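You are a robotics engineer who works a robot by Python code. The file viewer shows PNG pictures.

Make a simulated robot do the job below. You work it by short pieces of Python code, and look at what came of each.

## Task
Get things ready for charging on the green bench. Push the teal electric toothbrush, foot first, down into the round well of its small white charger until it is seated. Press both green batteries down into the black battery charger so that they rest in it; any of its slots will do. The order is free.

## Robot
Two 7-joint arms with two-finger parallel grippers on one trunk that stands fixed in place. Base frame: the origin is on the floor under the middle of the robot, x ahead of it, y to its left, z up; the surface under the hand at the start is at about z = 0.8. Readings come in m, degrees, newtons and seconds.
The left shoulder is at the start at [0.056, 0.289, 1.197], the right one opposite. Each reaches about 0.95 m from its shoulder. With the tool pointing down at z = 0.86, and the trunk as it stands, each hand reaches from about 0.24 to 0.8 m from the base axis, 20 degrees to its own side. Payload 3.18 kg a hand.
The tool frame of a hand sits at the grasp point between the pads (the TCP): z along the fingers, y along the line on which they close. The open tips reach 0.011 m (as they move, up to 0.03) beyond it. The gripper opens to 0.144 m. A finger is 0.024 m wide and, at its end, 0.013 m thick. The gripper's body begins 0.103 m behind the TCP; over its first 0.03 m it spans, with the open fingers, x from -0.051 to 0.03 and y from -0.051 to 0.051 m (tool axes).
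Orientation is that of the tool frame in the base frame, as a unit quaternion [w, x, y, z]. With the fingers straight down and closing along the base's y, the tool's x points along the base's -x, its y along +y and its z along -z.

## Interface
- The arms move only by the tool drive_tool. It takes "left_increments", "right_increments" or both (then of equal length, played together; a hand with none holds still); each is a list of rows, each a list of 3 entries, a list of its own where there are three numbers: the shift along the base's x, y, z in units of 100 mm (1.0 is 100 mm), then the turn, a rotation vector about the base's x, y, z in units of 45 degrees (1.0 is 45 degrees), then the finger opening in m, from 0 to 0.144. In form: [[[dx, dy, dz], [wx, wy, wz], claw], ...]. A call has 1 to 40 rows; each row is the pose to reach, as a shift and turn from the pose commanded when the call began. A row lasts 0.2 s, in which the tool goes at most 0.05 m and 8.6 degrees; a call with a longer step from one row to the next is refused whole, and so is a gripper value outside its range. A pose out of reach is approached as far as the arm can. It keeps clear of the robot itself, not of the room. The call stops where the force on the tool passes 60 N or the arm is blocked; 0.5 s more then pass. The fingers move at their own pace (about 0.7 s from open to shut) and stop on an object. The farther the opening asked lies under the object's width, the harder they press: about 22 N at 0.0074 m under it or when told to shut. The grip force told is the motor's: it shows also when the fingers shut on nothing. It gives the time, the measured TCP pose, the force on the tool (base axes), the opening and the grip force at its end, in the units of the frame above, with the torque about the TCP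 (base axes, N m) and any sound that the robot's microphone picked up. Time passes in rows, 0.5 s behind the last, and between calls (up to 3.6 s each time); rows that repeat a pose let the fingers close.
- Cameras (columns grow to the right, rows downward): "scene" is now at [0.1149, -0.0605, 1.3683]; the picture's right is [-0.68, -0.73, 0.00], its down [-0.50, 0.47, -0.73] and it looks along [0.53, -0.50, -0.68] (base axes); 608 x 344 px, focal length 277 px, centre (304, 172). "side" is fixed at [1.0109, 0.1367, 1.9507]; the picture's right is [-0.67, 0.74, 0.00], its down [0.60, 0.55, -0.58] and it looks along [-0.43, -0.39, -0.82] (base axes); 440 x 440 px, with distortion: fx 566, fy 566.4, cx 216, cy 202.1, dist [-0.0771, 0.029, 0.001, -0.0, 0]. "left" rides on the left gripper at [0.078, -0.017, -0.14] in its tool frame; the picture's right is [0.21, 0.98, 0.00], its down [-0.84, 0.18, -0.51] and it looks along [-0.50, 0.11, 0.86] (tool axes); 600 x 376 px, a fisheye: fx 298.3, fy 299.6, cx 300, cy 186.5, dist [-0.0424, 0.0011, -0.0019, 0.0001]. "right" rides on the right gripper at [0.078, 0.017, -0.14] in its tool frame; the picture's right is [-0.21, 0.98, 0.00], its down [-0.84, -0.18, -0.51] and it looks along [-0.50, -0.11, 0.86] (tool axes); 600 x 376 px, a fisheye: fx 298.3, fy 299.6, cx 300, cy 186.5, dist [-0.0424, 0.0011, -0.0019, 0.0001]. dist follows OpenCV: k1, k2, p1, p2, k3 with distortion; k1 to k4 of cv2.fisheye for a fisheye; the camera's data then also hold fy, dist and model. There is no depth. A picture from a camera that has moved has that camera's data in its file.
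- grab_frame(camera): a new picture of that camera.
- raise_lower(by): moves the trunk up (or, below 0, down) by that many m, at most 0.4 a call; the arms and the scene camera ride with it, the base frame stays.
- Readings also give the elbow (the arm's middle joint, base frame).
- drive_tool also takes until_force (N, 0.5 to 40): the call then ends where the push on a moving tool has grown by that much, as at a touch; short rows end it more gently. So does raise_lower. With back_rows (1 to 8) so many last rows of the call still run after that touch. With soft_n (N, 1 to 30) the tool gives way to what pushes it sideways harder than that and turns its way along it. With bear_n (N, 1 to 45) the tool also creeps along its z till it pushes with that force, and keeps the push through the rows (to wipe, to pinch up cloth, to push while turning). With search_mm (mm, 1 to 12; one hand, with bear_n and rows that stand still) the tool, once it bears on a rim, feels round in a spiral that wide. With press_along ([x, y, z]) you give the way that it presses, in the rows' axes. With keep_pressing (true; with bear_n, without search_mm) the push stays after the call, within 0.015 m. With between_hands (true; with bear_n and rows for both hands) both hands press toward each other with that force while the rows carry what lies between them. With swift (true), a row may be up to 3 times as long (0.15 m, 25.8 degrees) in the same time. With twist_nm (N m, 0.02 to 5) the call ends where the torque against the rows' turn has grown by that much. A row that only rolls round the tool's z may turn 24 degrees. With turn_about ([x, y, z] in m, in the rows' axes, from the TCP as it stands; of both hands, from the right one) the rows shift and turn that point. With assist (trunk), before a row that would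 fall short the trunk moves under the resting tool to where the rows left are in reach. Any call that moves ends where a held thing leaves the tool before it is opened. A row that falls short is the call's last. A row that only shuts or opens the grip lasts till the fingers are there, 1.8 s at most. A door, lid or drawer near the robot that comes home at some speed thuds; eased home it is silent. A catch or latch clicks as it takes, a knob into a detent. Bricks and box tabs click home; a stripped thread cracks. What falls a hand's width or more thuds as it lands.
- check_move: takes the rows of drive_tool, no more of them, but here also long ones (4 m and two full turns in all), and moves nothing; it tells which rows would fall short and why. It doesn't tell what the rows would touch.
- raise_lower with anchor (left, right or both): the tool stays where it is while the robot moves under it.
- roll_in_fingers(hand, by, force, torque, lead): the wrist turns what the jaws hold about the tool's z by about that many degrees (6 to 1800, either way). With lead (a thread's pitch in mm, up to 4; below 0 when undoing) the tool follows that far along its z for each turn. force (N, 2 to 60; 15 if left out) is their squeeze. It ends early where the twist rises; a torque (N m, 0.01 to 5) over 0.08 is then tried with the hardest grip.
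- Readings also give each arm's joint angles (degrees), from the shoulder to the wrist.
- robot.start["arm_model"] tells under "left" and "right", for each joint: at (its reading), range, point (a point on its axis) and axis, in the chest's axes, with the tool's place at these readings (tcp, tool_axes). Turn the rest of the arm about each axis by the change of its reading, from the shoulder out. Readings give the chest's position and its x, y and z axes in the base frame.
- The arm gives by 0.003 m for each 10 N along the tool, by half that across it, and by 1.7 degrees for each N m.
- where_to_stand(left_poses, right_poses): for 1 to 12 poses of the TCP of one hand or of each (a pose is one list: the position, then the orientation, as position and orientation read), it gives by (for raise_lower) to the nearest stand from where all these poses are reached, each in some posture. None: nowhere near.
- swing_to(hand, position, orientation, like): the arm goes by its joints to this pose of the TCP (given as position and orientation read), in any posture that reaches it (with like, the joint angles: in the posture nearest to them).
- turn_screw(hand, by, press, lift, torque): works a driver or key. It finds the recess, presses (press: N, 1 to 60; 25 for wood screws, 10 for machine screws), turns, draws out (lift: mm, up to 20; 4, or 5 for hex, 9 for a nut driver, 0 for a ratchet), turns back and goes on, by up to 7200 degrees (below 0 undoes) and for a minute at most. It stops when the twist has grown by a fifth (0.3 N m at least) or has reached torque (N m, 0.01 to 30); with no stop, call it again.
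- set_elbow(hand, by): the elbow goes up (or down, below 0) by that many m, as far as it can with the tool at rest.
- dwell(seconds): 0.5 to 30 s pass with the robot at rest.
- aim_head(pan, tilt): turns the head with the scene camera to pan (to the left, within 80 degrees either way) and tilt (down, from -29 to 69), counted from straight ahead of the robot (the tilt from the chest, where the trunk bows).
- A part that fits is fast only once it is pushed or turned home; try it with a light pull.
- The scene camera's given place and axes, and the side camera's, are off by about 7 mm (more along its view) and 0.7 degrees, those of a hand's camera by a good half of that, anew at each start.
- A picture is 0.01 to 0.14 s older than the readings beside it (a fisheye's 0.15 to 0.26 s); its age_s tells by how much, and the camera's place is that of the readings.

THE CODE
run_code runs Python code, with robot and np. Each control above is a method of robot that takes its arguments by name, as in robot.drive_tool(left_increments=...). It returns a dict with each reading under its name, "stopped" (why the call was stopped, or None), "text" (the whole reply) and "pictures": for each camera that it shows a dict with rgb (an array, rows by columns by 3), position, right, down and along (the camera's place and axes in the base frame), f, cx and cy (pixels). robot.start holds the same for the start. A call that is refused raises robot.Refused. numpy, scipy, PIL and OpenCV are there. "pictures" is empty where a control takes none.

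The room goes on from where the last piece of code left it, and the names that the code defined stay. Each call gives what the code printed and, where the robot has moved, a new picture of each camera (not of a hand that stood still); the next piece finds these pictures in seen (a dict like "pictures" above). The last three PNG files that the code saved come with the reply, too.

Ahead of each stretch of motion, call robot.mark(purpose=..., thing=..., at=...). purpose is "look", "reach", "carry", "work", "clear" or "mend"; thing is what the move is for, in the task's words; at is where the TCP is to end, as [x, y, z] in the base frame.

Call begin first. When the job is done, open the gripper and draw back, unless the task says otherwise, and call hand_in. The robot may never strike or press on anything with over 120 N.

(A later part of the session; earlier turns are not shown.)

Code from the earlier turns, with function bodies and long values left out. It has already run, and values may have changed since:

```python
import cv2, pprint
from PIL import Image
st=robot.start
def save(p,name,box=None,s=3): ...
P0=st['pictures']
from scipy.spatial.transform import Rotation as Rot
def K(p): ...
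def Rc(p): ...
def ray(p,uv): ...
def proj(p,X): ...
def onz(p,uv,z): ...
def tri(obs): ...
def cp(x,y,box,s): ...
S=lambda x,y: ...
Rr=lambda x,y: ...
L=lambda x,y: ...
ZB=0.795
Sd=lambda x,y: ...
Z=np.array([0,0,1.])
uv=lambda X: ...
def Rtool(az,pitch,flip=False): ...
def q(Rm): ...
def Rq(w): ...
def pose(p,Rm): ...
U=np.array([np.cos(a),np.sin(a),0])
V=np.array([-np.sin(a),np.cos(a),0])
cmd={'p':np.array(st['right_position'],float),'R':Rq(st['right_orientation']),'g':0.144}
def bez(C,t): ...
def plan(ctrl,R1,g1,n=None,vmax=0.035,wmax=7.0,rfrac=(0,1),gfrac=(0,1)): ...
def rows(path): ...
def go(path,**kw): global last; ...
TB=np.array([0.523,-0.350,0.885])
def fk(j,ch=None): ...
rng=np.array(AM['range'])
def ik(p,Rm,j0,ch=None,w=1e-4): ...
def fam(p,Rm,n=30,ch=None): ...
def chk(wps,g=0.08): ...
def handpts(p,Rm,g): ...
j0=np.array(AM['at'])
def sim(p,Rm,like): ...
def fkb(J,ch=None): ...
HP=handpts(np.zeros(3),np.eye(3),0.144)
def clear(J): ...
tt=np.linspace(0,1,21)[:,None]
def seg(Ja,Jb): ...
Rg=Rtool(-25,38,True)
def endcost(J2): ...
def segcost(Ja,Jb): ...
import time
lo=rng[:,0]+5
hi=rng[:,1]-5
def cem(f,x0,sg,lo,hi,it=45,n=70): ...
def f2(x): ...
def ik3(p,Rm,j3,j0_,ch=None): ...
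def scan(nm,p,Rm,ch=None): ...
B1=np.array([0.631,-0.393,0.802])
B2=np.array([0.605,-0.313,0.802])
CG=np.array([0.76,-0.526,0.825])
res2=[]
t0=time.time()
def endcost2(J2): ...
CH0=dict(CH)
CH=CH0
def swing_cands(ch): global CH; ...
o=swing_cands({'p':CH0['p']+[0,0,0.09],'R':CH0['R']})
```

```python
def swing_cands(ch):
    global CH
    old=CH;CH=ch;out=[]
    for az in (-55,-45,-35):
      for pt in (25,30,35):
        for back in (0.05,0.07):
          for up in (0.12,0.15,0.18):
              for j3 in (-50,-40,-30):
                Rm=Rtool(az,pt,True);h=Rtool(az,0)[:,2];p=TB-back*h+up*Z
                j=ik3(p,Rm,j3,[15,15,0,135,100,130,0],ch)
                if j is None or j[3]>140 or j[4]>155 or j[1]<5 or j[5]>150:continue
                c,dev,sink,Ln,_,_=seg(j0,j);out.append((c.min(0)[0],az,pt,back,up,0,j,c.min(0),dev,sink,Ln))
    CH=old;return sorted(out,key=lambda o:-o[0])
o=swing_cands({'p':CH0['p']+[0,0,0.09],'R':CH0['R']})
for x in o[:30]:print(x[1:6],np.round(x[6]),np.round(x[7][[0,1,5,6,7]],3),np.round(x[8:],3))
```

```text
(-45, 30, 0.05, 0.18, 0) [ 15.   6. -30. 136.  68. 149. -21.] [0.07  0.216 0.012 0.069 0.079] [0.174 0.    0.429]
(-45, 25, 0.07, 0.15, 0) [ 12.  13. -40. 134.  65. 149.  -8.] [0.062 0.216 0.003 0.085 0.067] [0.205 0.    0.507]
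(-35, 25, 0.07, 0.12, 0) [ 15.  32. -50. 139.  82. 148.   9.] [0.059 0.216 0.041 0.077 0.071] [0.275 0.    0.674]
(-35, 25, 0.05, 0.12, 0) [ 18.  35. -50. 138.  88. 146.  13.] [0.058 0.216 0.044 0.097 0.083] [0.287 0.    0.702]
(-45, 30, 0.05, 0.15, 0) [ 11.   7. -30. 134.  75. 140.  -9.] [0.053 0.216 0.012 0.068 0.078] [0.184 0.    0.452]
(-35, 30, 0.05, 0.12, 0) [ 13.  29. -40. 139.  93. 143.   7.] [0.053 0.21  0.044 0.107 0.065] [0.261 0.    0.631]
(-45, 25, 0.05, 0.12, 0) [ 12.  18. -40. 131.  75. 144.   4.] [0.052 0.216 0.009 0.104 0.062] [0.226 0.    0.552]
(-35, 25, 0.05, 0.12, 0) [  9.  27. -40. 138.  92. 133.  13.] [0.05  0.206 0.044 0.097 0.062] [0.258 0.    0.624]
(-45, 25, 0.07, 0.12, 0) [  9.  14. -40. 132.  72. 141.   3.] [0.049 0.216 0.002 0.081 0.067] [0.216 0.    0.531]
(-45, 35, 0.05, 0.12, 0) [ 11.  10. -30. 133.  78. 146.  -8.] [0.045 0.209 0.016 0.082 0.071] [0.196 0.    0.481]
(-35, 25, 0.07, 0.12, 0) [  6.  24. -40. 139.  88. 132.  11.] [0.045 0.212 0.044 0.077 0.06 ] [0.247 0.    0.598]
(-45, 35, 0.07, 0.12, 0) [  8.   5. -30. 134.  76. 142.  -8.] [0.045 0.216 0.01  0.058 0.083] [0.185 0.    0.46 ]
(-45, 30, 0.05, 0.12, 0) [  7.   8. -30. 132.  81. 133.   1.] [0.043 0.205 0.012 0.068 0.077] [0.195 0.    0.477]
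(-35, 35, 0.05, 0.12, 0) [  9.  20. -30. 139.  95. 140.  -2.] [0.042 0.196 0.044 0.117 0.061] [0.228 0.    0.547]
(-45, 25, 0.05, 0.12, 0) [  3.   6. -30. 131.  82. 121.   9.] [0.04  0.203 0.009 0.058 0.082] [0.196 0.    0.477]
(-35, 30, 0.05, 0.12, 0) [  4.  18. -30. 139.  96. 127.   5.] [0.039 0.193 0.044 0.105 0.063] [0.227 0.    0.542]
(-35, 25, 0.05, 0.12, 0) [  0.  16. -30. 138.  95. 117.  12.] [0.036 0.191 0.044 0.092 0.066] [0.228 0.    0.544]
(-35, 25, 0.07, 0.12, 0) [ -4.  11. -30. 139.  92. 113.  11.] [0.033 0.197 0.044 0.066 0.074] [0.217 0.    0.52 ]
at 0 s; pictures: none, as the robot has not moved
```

```python
def swing_cands(ch):
    global CH
    old=CH;CH=ch;out=[]
    for az in (-38,-32,-26):
      for pt in (30,35):
        for back in (0.0,0.015,0.03):
          for up in (0.18,):
              for j3 in (-30,-22,-15):
                Rm=Rtool(az,pt,True);h=Rtool(az,0)[:,2];p=TB-back*h+up*Z
                j=ik3(p,Rm,j3,[15,15,0,135,100,130,0],ch)
                if j is None or j[3]>141 or j[4]>155 or j[1]<0 or j[5]>155:continue
                c,dev,sink,Ln,_,_=seg(j0,j);out.append((c.min(0)[0],az,pt,back,up,0,j,c.min(0),dev,sink,Ln))
    CH=old;return sorted(out,key=lambda o:o[-1])
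o=swing_cands({'p':CH0['p']+[0,0,0.09],'R':CH0['R']})
for x in o[:30]:print(x[1:6],np.round(x[6]),np.round(x[7][[0,1,5,6,7]],3),np.round(x[8:],3))
```

```text
(-38, 30, 0.0, 0.18, 0) [ 11.   1. -15. 136.  96. 121. -13.] [0.062 0.193 0.044 0.048 0.089] [0.164 0.    0.397]
(-38, 35, 0.0, 0.18, 0) [ 16.   4. -15. 136.  92. 136. -21.] [0.061 0.197 0.044 0.066 0.081] [0.163 0.    0.397]
(-32, 35, 0.015, 0.18, 0) [ 13.   6. -15. 141.  99. 135. -23.] [0.061 0.196 0.044 0.073 0.076] [0.174 0.    0.417]
(-38, 30, 0.03, 0.18, 0) [ 11.   5. -22. 140.  88. 131. -14.] [0.063 0.213 0.044 0.063 0.081] [0.175 0.    0.421]
(-38, 35, 0.03, 0.18, 0) [ 16.   8. -22. 139.  82. 148. -25.] [0.063 0.216 0.044 0.081 0.073] [0.175 0.    0.424]
(-32, 30, 0.0, 0.18, 0) [ 10.   7. -15. 139. 105. 123. -12.] [0.062 0.187 0.044 0.075 0.075] [0.185 0.    0.438]
(-32, 35, 0.0, 0.18, 0) [ 15.  10. -15. 139. 102. 136. -20.] [0.061 0.192 0.044 0.091 0.068] [0.183 0.    0.438]
(-38, 30, 0.015, 0.18, 0) [ 13.   9. -22. 138.  91. 134. -13.] [0.061 0.208 0.044 0.083 0.071] [0.185 0.    0.442]
(-38, 35, 0.015, 0.18, 0) [ 18.  12. -22. 138.  85. 151. -24.] [0.061 0.213 0.044 0.1   0.065] [0.185 0.    0.446]
(-38, 30, 0.0, 0.18, 0) [ 15.  13. -22. 136.  94. 136. -11.] [0.062 0.203 0.044 0.1   0.064] [0.194 0.    0.463]
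(-38, 35, 0.0, 0.18, 0) [ 20.  15. -22. 136.  89. 151. -21.] [0.061 0.208 0.044 0.115 0.062] [0.195 0.    0.467]
(-32, 35, 0.015, 0.18, 0) [ 17.  19. -22. 141.  97. 148. -19.] [0.061 0.208 0.044 0.117 0.06 ] [0.208 0.    0.495]
(-38, 30, 0.03, 0.18, 0) [ 17.  18. -30. 140.  82. 151. -17.] [0.063 0.216 0.044 0.117 0.06 ] [0.207 0.    0.497]
(-32, 30, 0.0, 0.18, 0) [ 14.  19. -22. 139. 104. 134.  -7.] [0.062 0.199 0.044 0.117 0.06 ] [0.217 0.    0.514]
(-32, 35, 0.0, 0.18, 0) [ 19.  22. -22. 139. 102. 147. -15.] [0.061 0.204 0.044 0.117 0.063] [0.217 0.    0.518]
(-38, 30, 0.015, 0.18, 0) [ 19.  21. -30. 138.  86. 151. -14.] [0.061 0.216 0.044 0.117 0.062] [0.217 0.    0.52 ]
(-38, 30, 0.0, 0.18, 0) [ 21.  24. -30. 136.  91. 150. -10.] [0.062 0.215 0.044 0.117 0.068] [0.226 0.    0.542]
(-32, 30, 0.0, 0.18, 0) [ 20.  30. -30. 139. 105. 143.  -2.] [0.062 0.211 0.044 0.117 0.079] [0.25  0.    0.599]
(-32, 35, 0.0, 0.18, 0) [ 25.  32. -30. 139. 104. 154.  -9.] [0.061 0.214 0.044 0.117 0.095] [0.254 0.    0.61 ]
at 0 s; pictures: none, as the robot has not moved
```

```python
robot.mark(purpose='reach',thing='teal electric toothbrush',at=TB.tolist())
r=robot.raise_lower(by=0.088);print(r['text'])
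CH={'p':np.array(r['chest position']),'R':np.array(r['chest axes']).T}
j0=np.array(r['right_joint angles'])
Rs=Rtool(-37,32,True);ps=TB-0.015*Rtool(-37,0)[:,2]+0.185*Z
js=ik3(ps,Rs,-19,[15,15,0,135,100,130,0],CH);print(js)
c,dev,sink,Ln,p,Rm=seg(j0,js);print(c.min(0),dev,sink,Ln);print(p[::2])
```

```text
t: 1.6
left_position: [0.4178, -0.0046, 1.2224]
left_orientation: [-0.001, -0.001, 1.0, 0.0]
left_ft_force: [-0.1, 0.0, -0.7]
left_torque: [-0.02, 0.03, 0.0]
left_gripper_width: 0.1436
left_grasp_force: 0.0
left_joint angles: [120.6, 11.0, -93.9, 97.8, -94.1, 107.0, -128.6]
left_elbow: [0.3619, 0.326, 1.469]
right_position: [0.4212, -0.5392, 1.1941]
right_orientation: [0.0, 0.0, 1.0, 0.0]
right_ft_force: [-0.4, 0.3, -0.1]
right_torque: [0.0, 0.01, 0.01]
right_gripper_width: 0.1439
right_grasp_force: 0.0
right_joint angles: [92.0, -13.4, 66.0, 105.0, 20.6, 148.7, 25.5]
right_elbow: [0.4093, -0.2313, 1.3084]
trunk travel left (down, up): [-0.365, 0.004]
chest position: [0.0306, 0.0002, 1.2845]
chest axes: [[1.0, 0.0, -0.0019], [0.0, 1.0, 0.0001], [0.0019, -0.0001, 1.0]]
head pan, tilt: [-43.1, 43.1]
[ 13.1903   6.3849 -19.     137.893   91.3774 135.8606 -18.5382]
[0.0633 0.2075 0.2141 0.2766 0.2426 0.042  0.0727 0.0763 0.     0.1361
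 0.4699] 0.1767697848319592 0.0 0.4236374227274503
[[ 0.4213 -0.5407  1.1937]
 [ 0.4143 -0.5691  1.1933]
 [ 0.4121 -0.5904  1.1991]
 [ 0.4168 -0.6023  1.2085]
 [ 0.4293 -0.6027  1.2178]
 [ 0.4489 -0.5903  1.2224]
 [ 0.4732 -0.5642  1.2181]
 [ 0.4978 -0.5246  1.2013]
 [ 0.5167 -0.4727  1.1701]
 [ 0.5232 -0.4104  1.1252]
 [ 0.511  -0.341   1.07  ]]
at 2 s; pictures: scene, right, left, side
```

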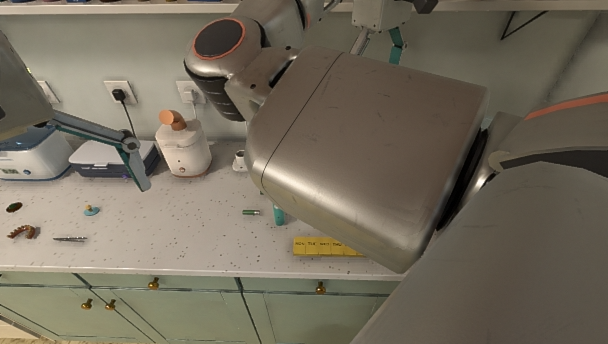

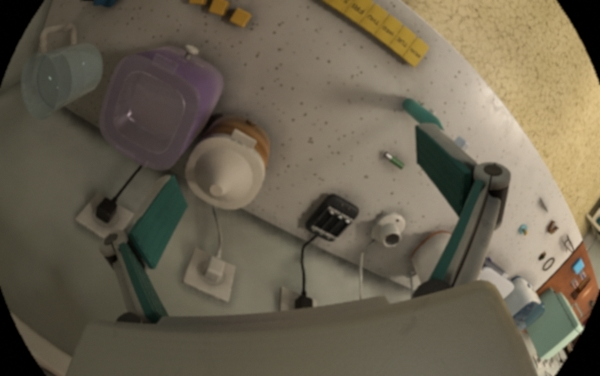

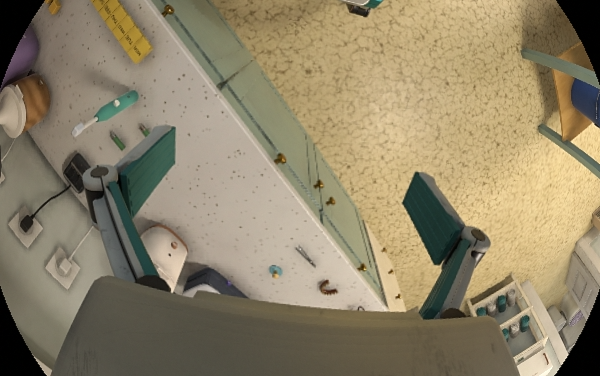

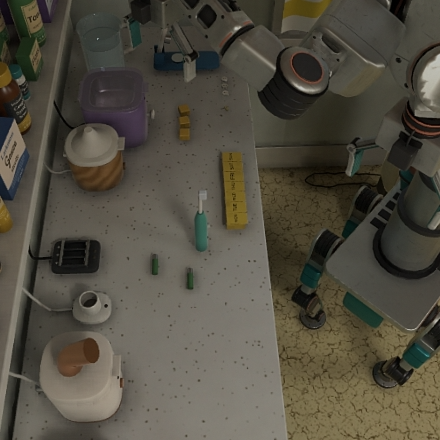

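```python
P1=dict(seen);R1read=r
save(P1['scene'],'a.png',(0,0,260,60),4)
for row in (0,3,11):
    o,d=ray(P1['scene'],(150,row))
    print(row,[np.round(uv(o+d*(u_-o@U)/(d@U)),3) for u_ in (0.82,0.86,0.9,1.0)])
for z in [1.25,1.28,1.3,1.33]:
    print(uv(onz(P0['side'],Sd(72,620),z)),uv(onz(P0['side'],Sd(170,60),z)))
print('plug',tri([(P1['left'],(27,227)),(P1['right'],(304,304))]))
```

```text
0 [array([0.82 , 0.4  , 1.315]), array([0.86 , 0.421, 1.306]), array([0.9  , 0.442, 1.298]), array([1.   , 0.495, 1.278])]
3 [array([0.82 , 0.402, 1.309]), array([0.86 , 0.423, 1.3  ]), array([0.9  , 0.445, 1.292]), array([1.   , 0.497, 1.271])]
11 [array([0.82 , 0.409, 1.293]), array([0.86 , 0.43 , 1.283]), array([0.9  , 0.451, 1.274]), array([1.   , 0.505, 1.251])]
[0.87   0.3846 1.25  ] [ 0.8695 -0.1301  1.25  ]
[0.8592 0.4028 1.28  ] [ 0.8587 -0.0898  1.28  ]
[0.852 0.415 1.3  ] [ 0.8515 -0.0629  1.3   ]
[0.8412 0.4333 1.33  ] [ 0.8408 -0.0226  1.33  ]
plug (array([ 0.7983, -0.6129,  0.9964]), [array([ 1. , -3.9]), array([0.7, 5.3])])
at 2 s; pictures: a.png
```

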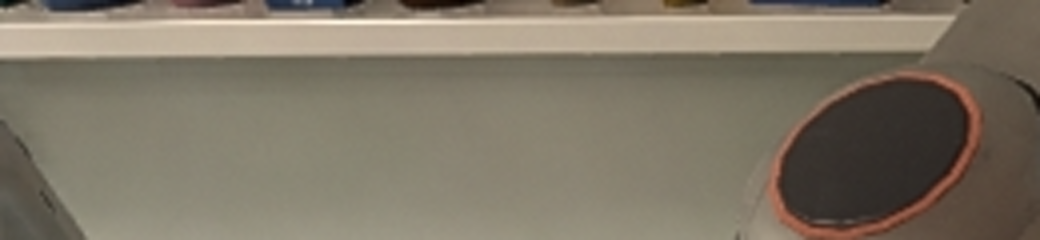

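```python
p,Rm,pts=fkb(j0+(js-j0)*tt);H=p[:,None]+np.einsum('nij,kj->nki',Rm,HP)
dsh=np.hypot(np.maximum(0.852-H@U,0),np.maximum(1.275-H[...,2],0)).min();print('shelf clearance',dsh,(pts[:,5]@U).max())
if dsh>0.05:
    r=robot.swing_to(hand='right',position=ps.tolist(),orientation=q(Rs),like=js.tolist());print(r['text'])
    cmd.update(p=ps.copy(),R=Rs.copy(),g=0.144);last=r
```

```text
shelf clearance 0.029659135634710402 0.6802707556320882
at 2 s; pictures: none, as the robot has not moved
```

```python
D=np.hypot(np.maximum(0.852-H@U,0),np.maximum(1.275-H[...,2],0));i,k=np.unravel_index(D.argmin(),D.shape);print(i,HP[k],uv(H[i,k]))
HP2=np.array([[x,sg*(0.072+y),z] for x in(-.012,.012) for sg in(-1,1) for y,z in((0,.011),(.013,.011),(.02,-.03),(.027,-.06))]+HP[24:].tolist())
for az in (-37,-42):
  for pt in (32,38,42):
    for j3 in (-15,-19,-24):
      for up in (0.185,0.17):
        R_=Rtool(az,pt,True);p_=TB-0.015*Rtool(az,0)[:,2]+up*Z
        j=ik3(p_,R_,j3,js,CH);c,dev,sink,Ln,p,Rm=seg(j0,j);H=p[:,None]+np.einsum('nij,kj->nki',Rm,HP2)
        if j[1]>1 and j[5]<155:print(az,pt,j3,up,np.round(j),np.round(c.min(0)[[0,5,6]],3),round(dev,3),round(np.hypot(np.maximum(0.852-H@U,0),np.maximum(1.275-H[...,2],0)).min(),3))
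```

```text
10 [-0.012 -0.097  0.02 ] [ 0.8239 -0.087   1.2655]
-37 32 -19 0.185 [ 13.   6. -19. 138.  91. 136. -19.] [0.063 0.042 0.073] 0.177 0.044
-37 32 -19 0.17 [ 11.   7. -19. 137.  94. 131. -14.] [0.058 0.042 0.071] 0.182 0.043
-37 32 -24 0.185 [ 17.  15. -24. 138.  89. 147. -19.] [0.063 0.042 0.108] 0.198 0.04
-37 32 -24 0.17 [ 14.  15. -24. 137.  92. 141. -13.] [0.058 0.042 0.106] 0.203 0.037
-37 38 -15 0.185 [ 16.   3. -15. 137.  86. 146. -31.] [0.063 0.042 0.064] 0.159 0.05
-37 38 -15 0.17 [ 14.   3. -15. 136.  91. 141. -26.] [0.058 0.042 0.062] 0.163 0.05
-37 38 -19 0.17 [ 16.  10. -19. 136.  88. 150. -26.] [0.058 0.042 0.091] 0.182 0.037
Traceback (most recent call last):
  File "code20", line 9, in <module>
    j=ik3(p_,R_,j3,js,CH);c,dev,sink,Ln,p,Rm=seg(j0,j);H=p[:,None]+np.einsum('nij,kj->nki',Rm,HP2)
                                             ~~~^^^^^^
  File "code9", line 31, in seg
    c,p,Rm=clear(Ja+(Jb-Ja)*tt)
                     ~~^~~
TypeError: unsupported operand type(s) for -: 'NoneType' and 'float'
at 2 s; pictures: none, as the robot has not moved
```

```python
r=robot.swing_to(hand='right',position=ps.tolist(),orientation=q(Rs),like=js.tolist());print(r['text'])
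cmd.update(p=ps.copy(),R=Rs.copy(),g=0.144);last=r
```

```text
t: 8.1
left_position: [0.4179, -0.0057, 1.2234]
left_orientation: [0.0, -0.001, 1.0, -0.001]
left_ft_force: [0.0, 0.1, 0.6]
left_torque: [-0.02, -0.04, 0.02]
left_gripper_width: 0.1436
left_grasp_force: 0.0
left_joint angles: [120.9, 11.0, -94.2, 97.8, -93.7, 106.7, -128.6]
left_elbow: [0.364, 0.3287, 1.4704]
right_position: [0.5104, -0.3409, 1.07]
right_orientation: [0.156, 0.829, -0.277, 0.46]
right_ft_force: [0.6, 0.1, -0.2]
right_torque: [-0.01, -0.01, 0.01]
right_gripper_width: 0.1439
right_grasp_force: 0.1
right_joint angles: [79.8, 49.8, -96.2, 137.8, 133.6, 160.4, 43.8]
right_elbow: [0.3046, -0.547, 1.2373]
trunk travel left (down, up): [-0.365, 0.004]
chest position: [0.0292, -0.0001, 1.2858]
chest axes: [[1.0, 0.0, -0.002], [0.0, 1.0, 0.0], [0.002, 0.0, 1.0]]
head pan, tilt: [-43.1, 43.1]
at 8 s; pictures: scene, right, side
```

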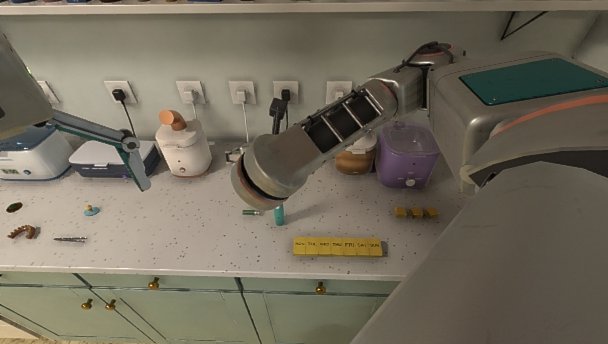

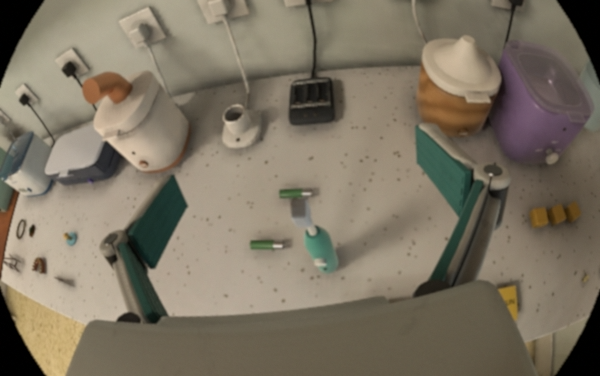

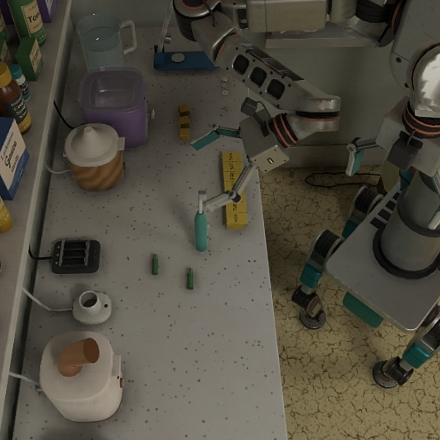

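```python
P2=dict(seen)
from scipy import ndimage as ndi
from scipy.spatial import cKDTree
def rays(p,UV):
    pt=np.array(UV,float).reshape(-1,1,2);m=p.get('model')
    if m=='fisheye': n=cv2.fisheye.undistortPoints(pt,K(p),np.array(p['dist'],float))[:,0]
    elif m=='radial': n=cv2.undistortPoints(pt,K(p),np.array(p['dist'],float))[:,0]
    else: n=(pt[:,0]-[p['cx'],p['cy']])/p['f']
    d=np.c_[n,np.ones(len(n))]@Rc(p);return d/np.linalg.norm(d,axis=1)[:,None]
def onzs(p,UV,z):
    d=rays(p,UV);return p['position']+d*((z-p['position'][2])/d[:,2])[:,None]
def specks(p):
    g=np.log(p['rgb'].astype(float).mean(2)+5);rgb=ndi.gaussian_filter(p['rgb'].astype(float),(3,3,0))
    d=ndi.gaussian_filter(g,2.5)-ndi.gaussian_filter(g,0.9)
    mx=(d==ndi.maximum_filter(d,5))&(d>0.035);out=[];gs=ndi.gaussian_filter(g,1)
    th=np.linspace(0,2*np.pi,16,endpoint=False)
    for y,x in zip(*np.nonzero(mx)):
        if not(7<x<g.shape[1]-8 and 7<y<g.shape[0]-8):continue
        ring=ndi.map_coordinates(gs,[y+5*np.sin(th),x+5*np.cos(th)],order=1)
        if ring.std()>0.035 or ring.min()-gs[y,x]<0.02:continue
        c=rgb[y,x]
        if (c.max()-c.min())/c.max()>0.3 or c.max()<60:continue
        dx=0.5*(d[y,x-1]-d[y,x+1])/(d[y,x-1]-2*d[y,x]+d[y,x+1]);dy=0.5*(d[y-1,x]-d[y+1,x])/(d[y-1,x]-2*d[y,x]+d[y+1,x])
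        out.append((x+dx,y+dy))
    out=np.array(out);X=onzs(p,out,ZB);ok=(X@U>0.47)&(X@U<0.99)&(np.abs(X@V-0.1)<0.5)
    return out[ok]
CAL={k:np.zeros(6) for k in('side','scene','left','right')}
def cor(p,c,extra=None):
    e=CAL[c] if isinstance(c,str) else c
    R_=Rc(p);o=dict(p);o['position']=np.array(p['position'])+R_.T@e[:3]
    R2=(R_.T@Rot.from_rotvec(e[3:]).as_matrix()).T;o['right'],o['down'],o['along']=R2
    return o if extra is None else cor(o,extra)
VIEWS=[]
def addview(c,p): VIEWS.append({'c':c,'p':p,'s':specks(p),'e':np.zeros(6)})
for c,p in [('side',P0['side']),('right',P0['right']),('left',P0['left']),('scene',P0['scene']),('right',P1['right']),('left',P1['left']),('right',P2['right']),('scene',P2['scene'])]: addview(c,p)
def bundle(tol=0.004,verbose=True):
    global ZB,MAP
    tracks=[];pos=[]
    for vi,v in enumerate(VIEWS):
        X=onzs(cor(v['p'],v['c'],v['e']),v['s'],ZB)[:,:2]
        if pos:
            M=np.array(pos);T=cKDTree(M)
            D=(M[None]-X[:,None]).reshape(-1,2);D=D[np.linalg.norm(D,axis=1)<0.025]
            cnt=np.array([len(a) for a in cKDTree(D).query_ball_point(D,0.0025)]);Xs=X+D[cnt.argmax()]
            for it in range(4):
                dd,ii=T.query(Xs);ok=dd<tol
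                if ok.sum()>8:
                    A=np.c_[X,np.ones(len(X))];Xs=A@np.linalg.lstsq(A[ok],M[ii[ok]],rcond=None)[0]
            dd,ii=T.query(Xs);ok=dd<0.0025
        else: Xs=X;ok=np.zeros(len(X),bool)
        for k in range(len(X)):
            if ok[k]:tracks[ii[k]].append((vi,k))
            else:tracks.append([(vi,k)]);pos.append(Xs[k])
        v['n']=(len(X),int(ok.sum()))
    keep=[i for i,t in enumerate(tracks) if len({a for a,b in t})>=2];tracks=[tracks[i] for i in keep];pos=np.array(pos)[keep]
    obs=[(np.array([i for i,t in enumerate(tracks) for a,b in t if a==vi],int),np.array([b for t in tracks for a,b in t if a==vi],int)) for vi in range(len(VIEWS))]
    names=list(CAL);nv=len(VIEWS);nc=25+6*nv
    sg={k:np.r_[[.005]*2,.008,[np.radians(.5)]*3]*(1 if k in('side','scene') else .55) for k in names};sv=np.r_[[.0004]*3,[np.radians(.06)]*3]
    def f(x):
        Xp=np.c_[x[nc:].reshape(-1,2),np.full(len(tracks),x[24])];out=[]
        for vi,v in enumerate(VIEWS):
            ci=names.index(v['c']);pc=cor(v['p'],x[6*ci:6*ci+6],x[25+6*vi:31+6*vi])
            out.append(((proj(pc,Xp[obs[vi][0]])-v['s'][obs[vi][1]])/0.3).ravel())
        return np.concatenate(out+[x[6*i:6*i+6]/sg[k] for i,k in enumerate(names)]+[(x[25:nc].reshape(-1,6)/sv).ravel()])
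    x=np.r_[np.concatenate([CAL[k] for k in names]),ZB,np.concatenate([v['e'] for v in VIEWS]),pos.ravel()]
    ti=np.repeat(np.concatenate([o[0] for o in obs]),2);no=len(ti)
    for it in range(8):
        r0=f(x);Jm=np.zeros((len(r0),len(x)))
        for i in range(nc):
            y=x.copy();y[i]+=1e-6;Jm[:,i]=(f(y)-r0)/1e-6
        for a_ in (0,1):
            y=x.copy();y[nc+a_::2]+=1e-6;Jm[np.arange(no),nc+2*ti+a_]=((f(y)-r0)/1e-6)[:no]
        w=np.ones(len(r0));e2=np.repeat((r0[:no].reshape(-1,2)**2).sum(1),2)
        if it>0:w[:no]=1/(1+e2/4)
        Hh=Jm.T@(Jm*w[:,None]);x=x-np.linalg.solve(Hh,Jm.T@(w*r0))
    sd=np.sqrt(np.diag(np.linalg.inv(Hh)));r0=f(x)
    for i,k in enumerate(names):
        CAL[k]=x[6*i:6*i+6]
        if verbose:print(k,np.round(CAL[k][:3]*1e3,1),np.round(np.degrees(CAL[k][3:]),2),'sd',np.round(sd[6*i:6*i+3]*1e3,1))
    ZB=x[24];MAP=x[nc:].reshape(-1,2)
    for vi,v in enumerate(VIEWS):v['e']=x[25+6*vi:31+6*vi]
    print('ZB',round(ZB,4),round(sd[24],4),'median px',np.median(np.abs(r0[:no]))*.3,[v['n'] for v in VIEWS])
bundle();bundle()
save(P2['right'],'a.png',(210,60,370,290),5)
```

```text
side [-1.6 -1.7 -5.7] [-0.15  0.47 -0.15] sd [2.6 2.7 3.7]
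scene [-0.2 -1.7 15.6] [ 0.04 -0.42  0.68] sd [1.5 1.8 2.6]
left [-0.3  3.4 -2. ] [-0.35  0.33  0.71] sd [1.5 1.2 2.5]
right [4.2 4.3 0.3] [-0.1  -0.05  0.44] sd [0.6 0.6 2.6]
ZB 0.7994 0.0029 median px 0.057669073052764475 [(131, 0), (88, 42), (86, 68), (51, 45), (66, 66), (74, 70), (87, 74), (63, 59)]
side [-1.6 -1.5 -5.8] [-0.15  0.47 -0.16] sd [2.6 2.7 3.7]
scene [-0.  -1.6 15.6] [ 0.05 -0.43  0.68] sd [1.5 1.7 2.6]
left [-0.3  3.4 -2. ] [-0.34  0.34  0.7 ] sd [1.5 1.2 2.5]
right [4.2 4.3 0.3] [-0.1  -0.05  0.44] sd [0.6 0.6 2.6]
ZB 0.7993 0.0029 median px 0.05987721574521743 [(131, 0), (88, 42), (86, 69), (51, 45), (66, 66), (74, 70), (87, 75), (63, 61)]
at 8 s; pictures: a.png
```

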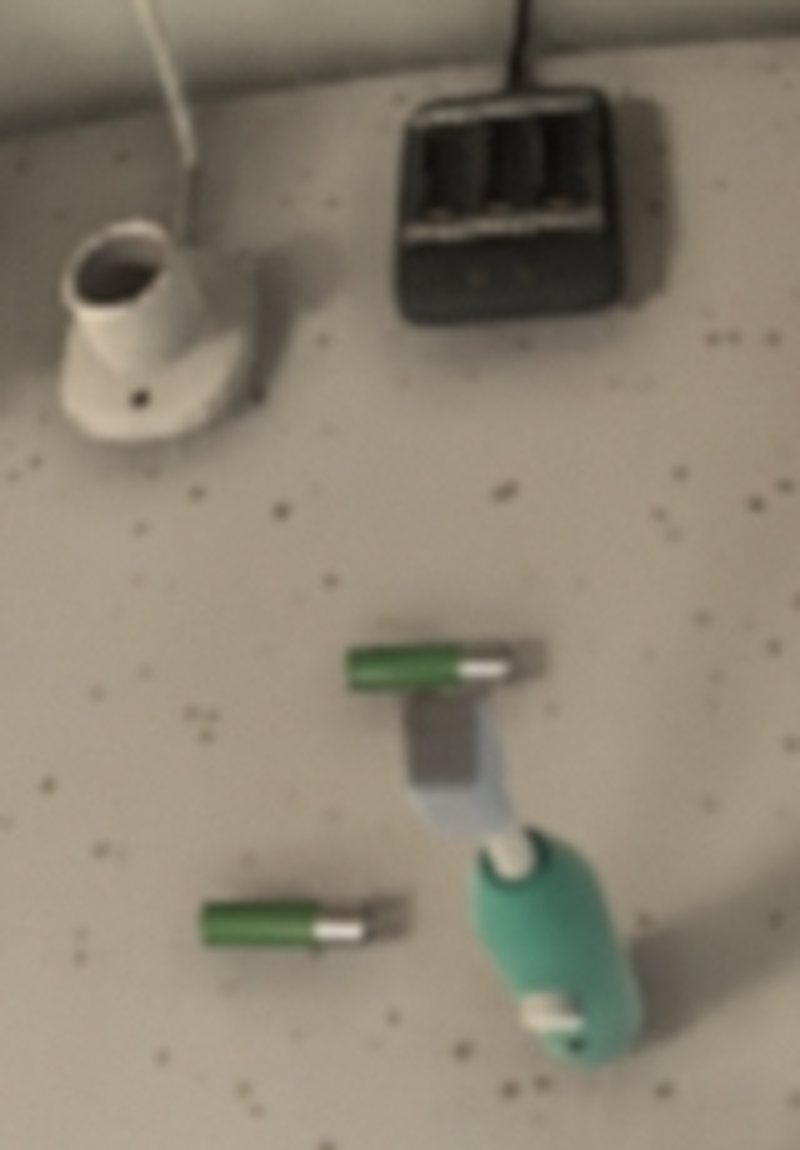

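```python
def C_(i): v=VIEWS[i];return cor(v['p'],v['c'],v['e'])
S=lambda x,y:(C_(0),cp(x,y,(20,150),5));Rr=lambda x,y:(C_(1),cp(x,y,(280,80),5));L=lambda x,y:(C_(2),cp(x,y,(0,70),5));R2=lambda x,y:(C_(6),cp(x,y,(210,60),5));Sc=lambda x,y:(C_(3),cp(x,y,(130,60),5))
print('neck',tri([S(902,315),L(340,343),R2(513,861)]))
print('button',tri([S(942,381),L(454,244),R2(553,1018)]))
print('dot',tri([L(528,200),R2(575,1044)]))
print('well top',tri([S(343,747),Rr(611,938),L(468,805),R2(119,270),Sc(542,369)]))
print('led',tri([S(431,777),Rr(640,828),R2(140,398),Sc(542,441)]))
def circ(c,r,n=40,ax=(0,0,1)):
    ax=np.array(ax,float);e1=np.cross(ax,[0.3,0.9,0.1]);e1/=np.linalg.norm(e1);e2=np.cross(ax,e1);t=np.linspace(0,2*np.pi,n)
    return np.array(c)+r*(np.outer(np.cos(t),e1)+np.outer(np.sin(t),e2))
def crop(p,X,half,s,curves=(),gain=1.0,gamma=1.0):
    c=proj(p,X)[0];x0=int(c[0]-half);y0=int(c[1]-half)
    M=np.array([[s,0,-(x0-.5)*s-.5],[0,s,-(y0-.5)*s-.5]],float)
    im=cv2.warpAffine(p['rgb'],M,(int(2*half*s),)*2,flags=cv2.INTER_CUBIC)
    im=np.clip(255*(im/255.*gain)**gamma,0,255).astype(np.uint8)
    for cv in curves:
        for u_ in proj(p,cv): cv2.circle(im,tuple(np.round(M@np.r_[u_,1]).astype(int).tolist()),1,(255,0,0),-1)
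    return im
def tile(ims,name,cols=None):
    cols=cols or len(ims);h=max(i.shape[0] for i in ims);w=max(i.shape[1] for i in ims);rws=-(-len(ims)//cols)
    o=np.zeros((h*rws,w*cols,3),np.uint8)
    for k,i in enumerate(ims):o[k//cols*h:k//cols*h+i.shape[0],k%cols*w:k%cols*w+i.shape[1]]=i
    Image.fromarray(o).save(name)
nk=tri([S(902,315),L(340,343),R2(513,861)])[0];WT=tri([S(343,747),Rr(611,938),L(468,805),R2(119,270),Sc(542,369)])[0]
cs=[circ([nk[0],nk[1],z],0.014) for z in (ZB,ZB+.06,ZB+.11)]
tile([crop(C_(i),[nk[0],nk[1],0.87],40,6,cs) for i in (0,2,6)]+[crop(C_(i),WT-0.015*Z,24,10,[circ(WT,0.016),circ(WT,0.019)]) for i in (0,1,6)],'a.png',3)
```

```text
neck (array([ 0.5239, -0.3429,  0.9435]), [array([-0.1, -0.2]), array([ 0.2, -0.5]), array([-0.7, -0.4])])
button (array([ 0.5107, -0.3311,  0.8885]), [array([ 0.2, -0.3]), array([ 0.5, -0.4]), array([-0.5, -1.2])])
dot (array([ 0.5122, -0.3328,  0.8397]), [array([ 0. , -0.1]), array([-0.1, -0. ])])
well top (array([ 0.8039, -0.4095,  0.8501]), [array([0.2, 0.3]), array([-0. , -0.3]), array([-0.2,  0.1]), array([-0.1, -0.2]), array([ 0.1, -0.1])])
led (array([ 0.7807, -0.3875,  0.8164]), [array([-0.1,  0.1]), array([0.3, 0.3]), array([0.2, 0.1]), array([0.2, 0.1])])
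at 8 s; pictures: a.png
```

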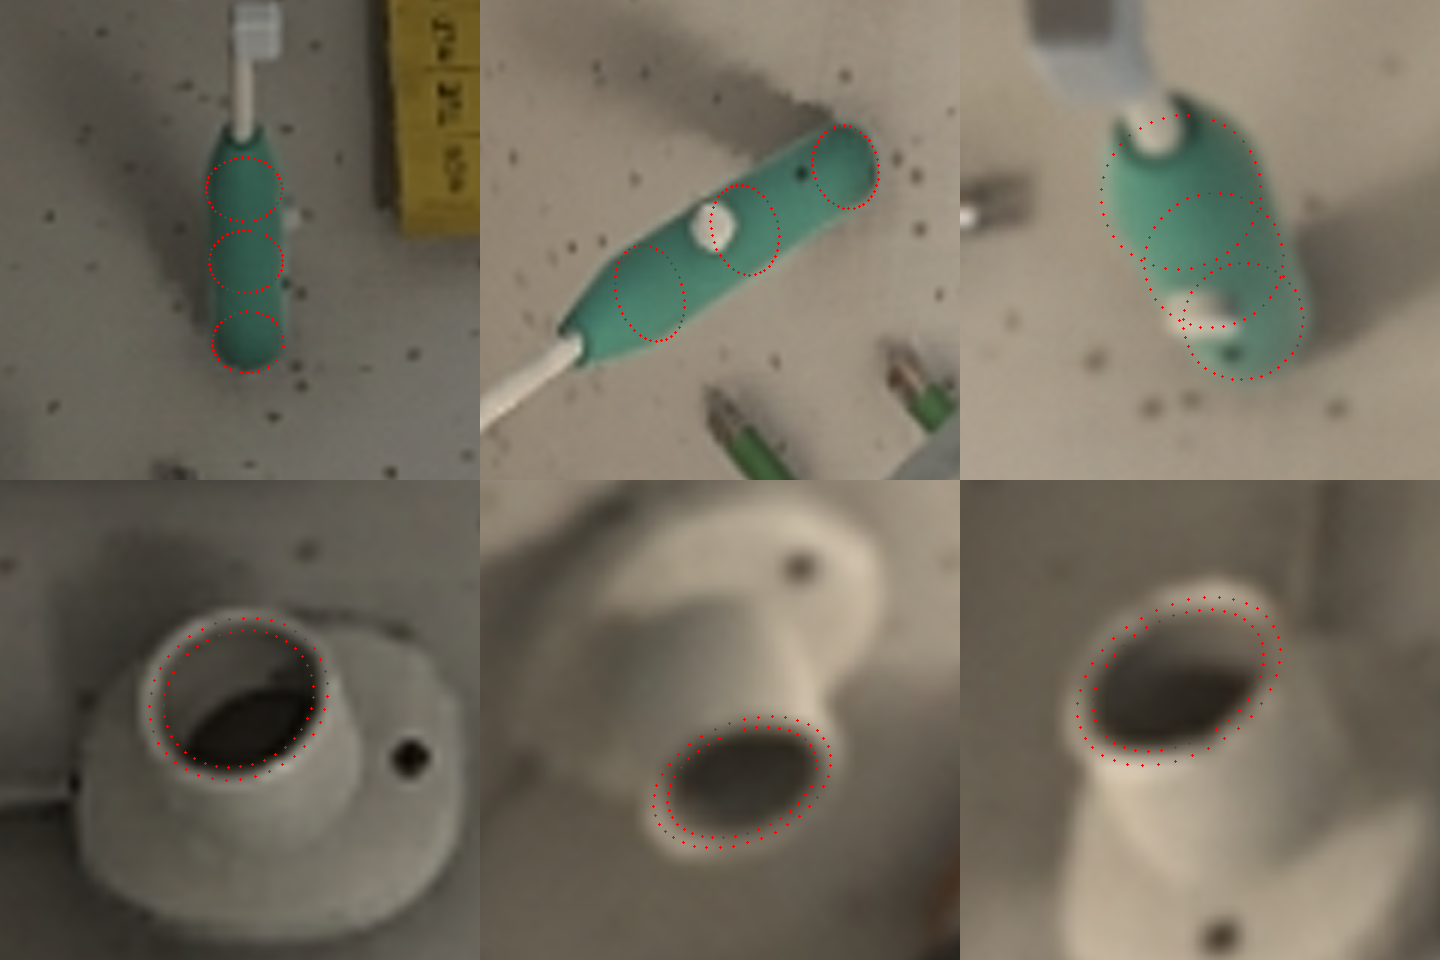

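```python
TB=np.array([nk[0],nk[1],ZB+0.088]);CH={'p':np.array(last['chest position']),'R':np.array(last['chest axes']).T}
for az,az2 in ((-37,-37),(-37,-45),(-37,-25),(-37,-60)):
    Rg=Rtool(az,32,True);Rw=Rtool(az2,32,True)
    chk([(TB,Rg),(TB+0.07*Z,Rg),([WT[0],WT[1],TB[2]+0.07],Rw),([WT[0],WT[1],TB[2]+0.015],Rw)])
scan('well',[WT[0],WT[1],TB[2]+0.015],Rtool(-37,32,True),CH)
scan('well',[WT[0],WT[1],TB[2]+0.015],Rtool(-55,32,True),CH)
```

```text
every row is in reach
every row is in reach
every row is in reach
every row is in reach
well
    [ 53.  25. -60.  61. 156.  78.  61.] [ 0.3306 -0.4178  1.0917]
    [ 47.  21. -45.  61. 147.  77.  53.] [ 0.3181 -0.3968  1.0633]
    [ 42.  15. -30.  61. 139.  74.  45.] [ 0.3074 -0.3664  1.0393]
    [ 39.   7. -15.  61. 130.  69.  38.] [ 0.3    -0.3277  1.0229]
    [ 38.  -1.   0.  61. 123.  63.  31.] [ 0.297  -0.2839  1.0174]
    [ 39.  -9.  15.  61. 116.  56.  25.] [ 0.2992 -0.2403  1.0238]
    [ 42. -16.  30.  61. 109.  47.  20.] [ 0.306  -0.2021  1.0408]
    [ 47. -22.  45.  61. 103.  39.  17.] [ 0.3161 -0.1722  1.0651]
well
    [ 64.  13. -75.  38. 161.  87.  72.] [ 0.377  -0.3415  1.1333]
    [ 60.  11. -60.  38. 149.  87.  67.] [ 0.369  -0.3334  1.1149]
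    [ 56.   8. -45.  38. 137.  86.  62.] [ 0.3616 -0.3202  1.099 ]
    [ 53.   5. -30.  38. 125.  83.  58.] [ 0.3553 -0.3025  1.0867]
    [ 51.   0. -15.  38. 113.  79.  55.] [ 0.3505 -0.2814  1.0793]
    [ 50.  -5.   0.  38. 102.  74.  53.] [ 0.3479 -0.2587  1.0776]
    [ 51. -10.  15.  38.  90.  68.  53.] [ 0.3476 -0.2362  1.0817]
    [ 53. -14.  30.  38.  78.  62.  53.] [ 0.3496 -0.2159  1.0909]
    [ 56. -18.  45.  38.  66.  56.  55.] [ 0.3535 -0.1993  1.1044]
    [ 60. -20.  60.  38.  53.  50.  59.] [ 0.359  -0.1872  1.1208]
at 8 s; pictures: scene, side
```

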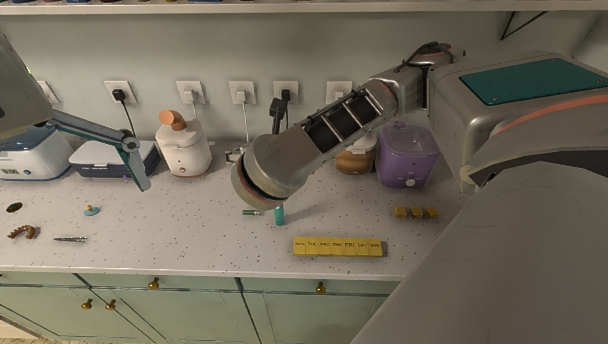

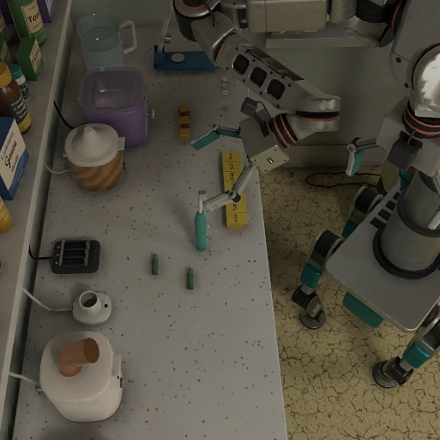

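```python
Rg=Rtool(-37,32,True)
robot.mark(purpose='reach',thing='teal electric toothbrush',at=TB.tolist())
path=plan([[cmd['p'][0],cmd['p'][1]+0.006,0.93],TB],Rg,0.05,vmax=0.03,gfrac=(0.1,1))
r=go(path)
def err(r):
    print('pos err mm',np.round((np.array(r['right_position'])-cmd['p'])*1e3,1),'rot err deg',np.round(np.degrees(Rot.from_matrix(Rq(r['right_orientation'])@cmd['R'].T).as_rotvec()),2))
err(r)
```

```text
t: 10.4
right_position: [0.5244, -0.3429, 0.8898]
right_orientation: [0.156, 0.828, -0.279, 0.461]
right_ft_force: [-0.4, 0.1, -0.6]
right_torque: [-0.04, 0.03, -0.03]
right_gripper_width: 0.0497
right_grasp_force: 0.0
right_joint angles: [52.5, 45.4, -94.2, 118.9, 130.8, 131.8, 67.3]
right_elbow: [0.2686, -0.5284, 1.1139]
right joints allow a turn about the tool's z of: [150.0, -280.0]
trunk travel left (down, up): [-0.365, 0.004]
chest position: [0.0292, -0.0001, 1.2859]
chest axes: [[1.0, 0.0, -0.002], [0.0, 1.0, 0.0], [0.002, 0.0, 1.0]]
pos err mm [ 0.5 -0.   2.5] rot err deg [-0.19 -0.15 -0.28]
at 10 s; pictures: scene, right, side
```

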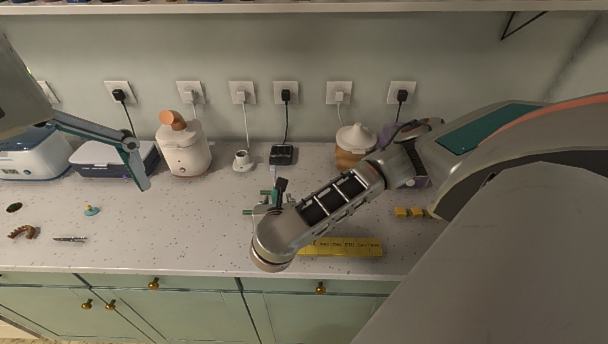

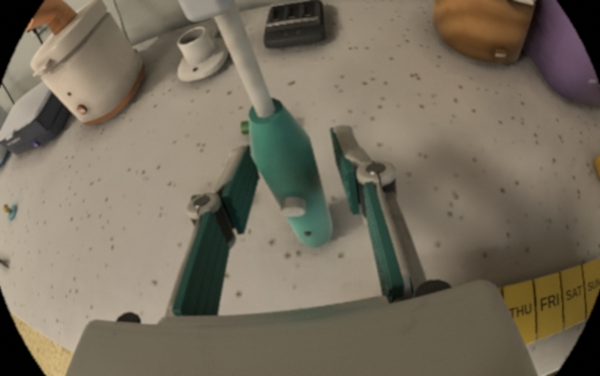

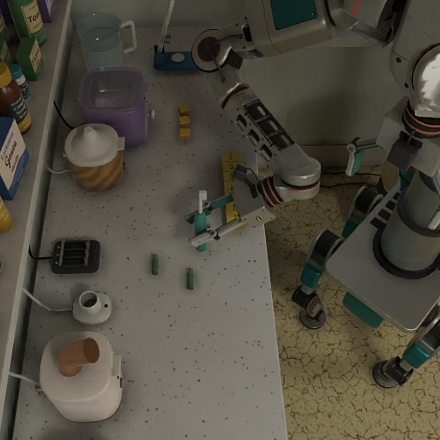

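```python
gr=robot.grab_frame(camera='right');print(gr.keys());print(gr['text'])
P3=dict(seen);P3['right']=gr['pictures']['right'];print(seen['right']['position'],P3['right']['position'])
addview('right',P3['right']);bundle()
CAMT=np.array([0.078,0.017,-0.14])
RCT=Rq(st['right_orientation']).T@Rc(P0['right']).T
print(RCT, Rq(last['right_orientation']).T@Rc(P3['right']).T)
print(Rq(st['right_orientation']).T@(P0['right']['position']-st['right_position']),Rq(last['right_orientation']).T@(last['pictures']['right']['position']-last['right_position']))
S=lambda x,y:(C_(0),cp(x,y,(20,150),5))
nk=tri([S(902,315),L(340,343),R2(513,861)])[0];WT=tri([S(343,747),Rr(611,938),L(468,805),R2(119,270),Sc(542,369)])[0];print(nk,WT)
def line(a,b,n=15): return np.linspace(a,b,n)
def pads(p,Rm,g,zt=0.03):
    o=[]
    for s_ in(-1,1):
        c=[np.array([x,s_*g/2,z]) for x,z in((.012,zt-.055),(.012,zt),(-.012,zt),(-.012,zt-.055))]
        o+=[np.array(p)+line(c[i],c[i+1])@Rm.T for i in range(3)]
    return o
cs=[circ([nk[0],nk[1],z],0.014) for z in (ZB,ZB+.09,ZB+.115)]+pads(last['right_position'],Rq(last['right_orientation']),0.0497)
tile([crop(C_(8),TB,100,4,cs),crop(cor(P3['side'],'side'),TB,40,10,cs)],'a.png')
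```

```text
dict_keys(['stopped', 'text', 'taken', 'pictures'])
taken
[ 0.4511 -0.3081  1.0279] [ 0.4511 -0.3081  1.0279]
side [ -1.8   0.9 -10. ] [-0.13  0.48 -0.26] sd [2.4 2.5 2.6]
scene [ 0.3 -0.5 14.2] [ 0.02 -0.51  0.63] sd [1.4 1.6 2.5]
left [ 1.3  3.2 -1.9] [-0.34  0.43  0.65] sd [1.2 1.1 2.5]
right [3.8 3.4 1.2] [-0.17  0.03  0.38] sd [0.5 0.4 2.6]
ZB 0.7965 0.0024 median px 0.0585919513534634 [(131, 0), (88, 42), (86, 69), (51, 45), (66, 66), (74, 70), (87, 75), (63, 61), (123, 109)]
[[-0.2066 -0.843  -0.4967]
 [ 0.9784 -0.1766 -0.1074]
 [ 0.0027 -0.5081  0.8613]] [[-0.2072 -0.8441 -0.4945]
 [ 0.9783 -0.1778 -0.1064]
 [ 0.0019 -0.5058  0.8627]]
Traceback (most recent call last):
  File "code26", line 8, in <module>
    print(Rq(st['right_orientation']).T@(P0['right']['position']-st['right_position']),Rq(last['right_orientation']).T@(last['pictures']['right']['position']-last['right_position']))
                                                                                                                        ~~~~~~~~~~~~~~~~^^^^^^^^^
KeyError: 'right'
at 10 s; pictures: none, as the robot has not moved
```

```python
print(last['pictures'].keys())
print(Rq(st['right_orientation']).T@(P0['right']['position']-st['right_position']),Rq(last['right_orientation']).T@(P3['right']['position']-last['right_position']))
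nk=tri([S(902,315),L(340,343),R2(513,861)])[0];WT=tri([S(343,747),Rr(611,938),L(468,805),R2(119,270),Sc(542,369)])[0];print(nk,WT)
def line(a,b,n=15): return np.linspace(a,b,n)
def pads(p,Rm,g,zt=0.03):
    o=[]
    for s_ in(-1,1):
        c=[np.array([x,s_*g/2,z]) for x,z in((.012,zt-.055),(.012,zt),(-.012,zt),(-.012,zt-.055))]
        o+=[np.array(p)+line(c[i],c[i+1])@Rm.T for i in range(3)]
    return o
cs=[circ([nk[0],nk[1],z],0.014) for z in (ZB,ZB+.09,ZB+.115)]+pads(last['right_position'],Rq(last['right_orientation']),0.0497)
tile([crop(C_(8),TB,100,4,cs),crop(cor(P3['side'],'side'),TB,40,10,cs)],'a.png')
```

```text
dict_keys([])
[ 0.0774  0.0177 -0.1385] [ 0.0756  0.0169 -0.1402]
[ 0.5248 -0.3422  0.9412] [ 0.806  -0.4085  0.8474]
at 10 s; pictures: a.png
```

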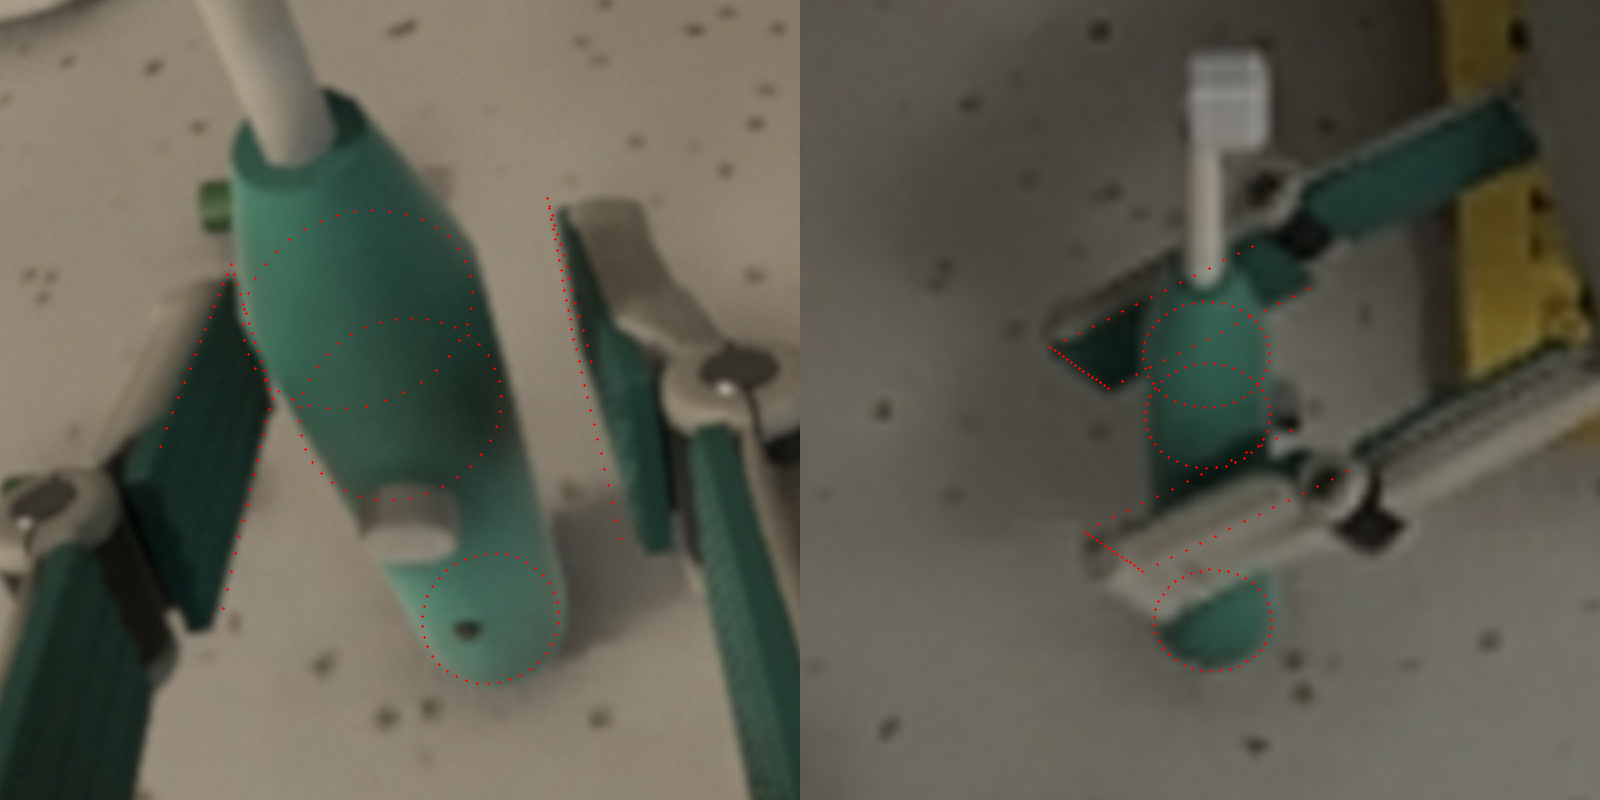

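```python
CAMT=Rq(st['right_orientation']).T@(P0['right']['position']-st['right_position'])
def tcp_of(p):
    Rm=Rc(p).T@RCT.T;Rm=Rot.from_matrix(Rm).as_matrix();return np.array(p['position'])-Rm@CAMT,Rm
print(tcp_of(P3['right'])[0],cmd['p'])
r=go([(cmd['p'].copy(),cmd['R'].copy(),0.017)])
if 0.022<r['right_gripper_width']<0.033:
    Gp=np.array(r['right_position']);GR=Rq(r['right_orientation']);FOOT=Gp[2]-ZB
    T=np.array([WT[0],WT[1],WT[2]+FOOT+0.012])
    robot.mark(purpose='carry',thing='teal electric toothbrush',at=[WT[0],WT[1],ZB+0.017+FOOT])
    path=plan([cmd['p']+0.10*Z,T+0.04*Z-0.02*U,T],Rg,0.017,vmax=0.035)
    r=go(path);err(r)
```

```text
[ 0.5232 -0.3412  0.8893] [ 0.5239 -0.3429  0.8873]
t: 11.2
right_position: [0.5247, -0.3426, 0.8898]
right_orientation: [0.153, 0.83, -0.279, 0.459]
right_ft_force: [0.0, 0.3, 0.2]
right_mean force: [-0.23, 0.27, -0.08]
right_torque: [0.0, -0.06, -0.02]
right_gripper_width: 0.0278
right_grasp_force: 22.1
right_joint angles: [52.4, 45.6, -93.8, 119.0, 131.6, 131.2, 67.4]
right_elbow: [0.2684, -0.5271, 1.1176]
right joints allow a turn about the tool's z of: [150.0, -280.0]
trunk travel left (down, up): [-0.365, 0.004]
chest position: [0.0293, -0.0001, 1.2859]
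chest axes: [[1.0, 0.0, -0.0021], [0.0, 1.0, 0.0], [0.0021, 0.0, 1.0]]
t: 14.5
right_position: [0.8062, -0.4089, 0.9522]
right_orientation: [0.153, 0.83, -0.276, 0.459]
right_ft_force: [-0.8, 0.9, -1.2]
right_torque: [0.0, 0.02, 0.03]
right_gripper_width: 0.0278
right_grasp_force: 21.6
right_joint angles: [49.1, 22.9, -44.7, 66.8, 148.2, 83.8, 46.3]
right_elbow: [0.3272, -0.4071, 1.0773]
right joints allow a turn about the tool's z of: [150.0, -230.0]
trunk travel left (down, up): [-0.365, 0.004]
chest position: [0.0294, -0.0002, 1.2861]
chest axes: [[1.0, 0.0, -0.0022], [0.0, 1.0, 0.0001], [0.0022, -0.0001, 1.0]]
pos err mm [ 0.2 -0.4 -0.6] rot err deg [0.03 0.1  0.19]
at 15 s; pictures: scene, right, side
```

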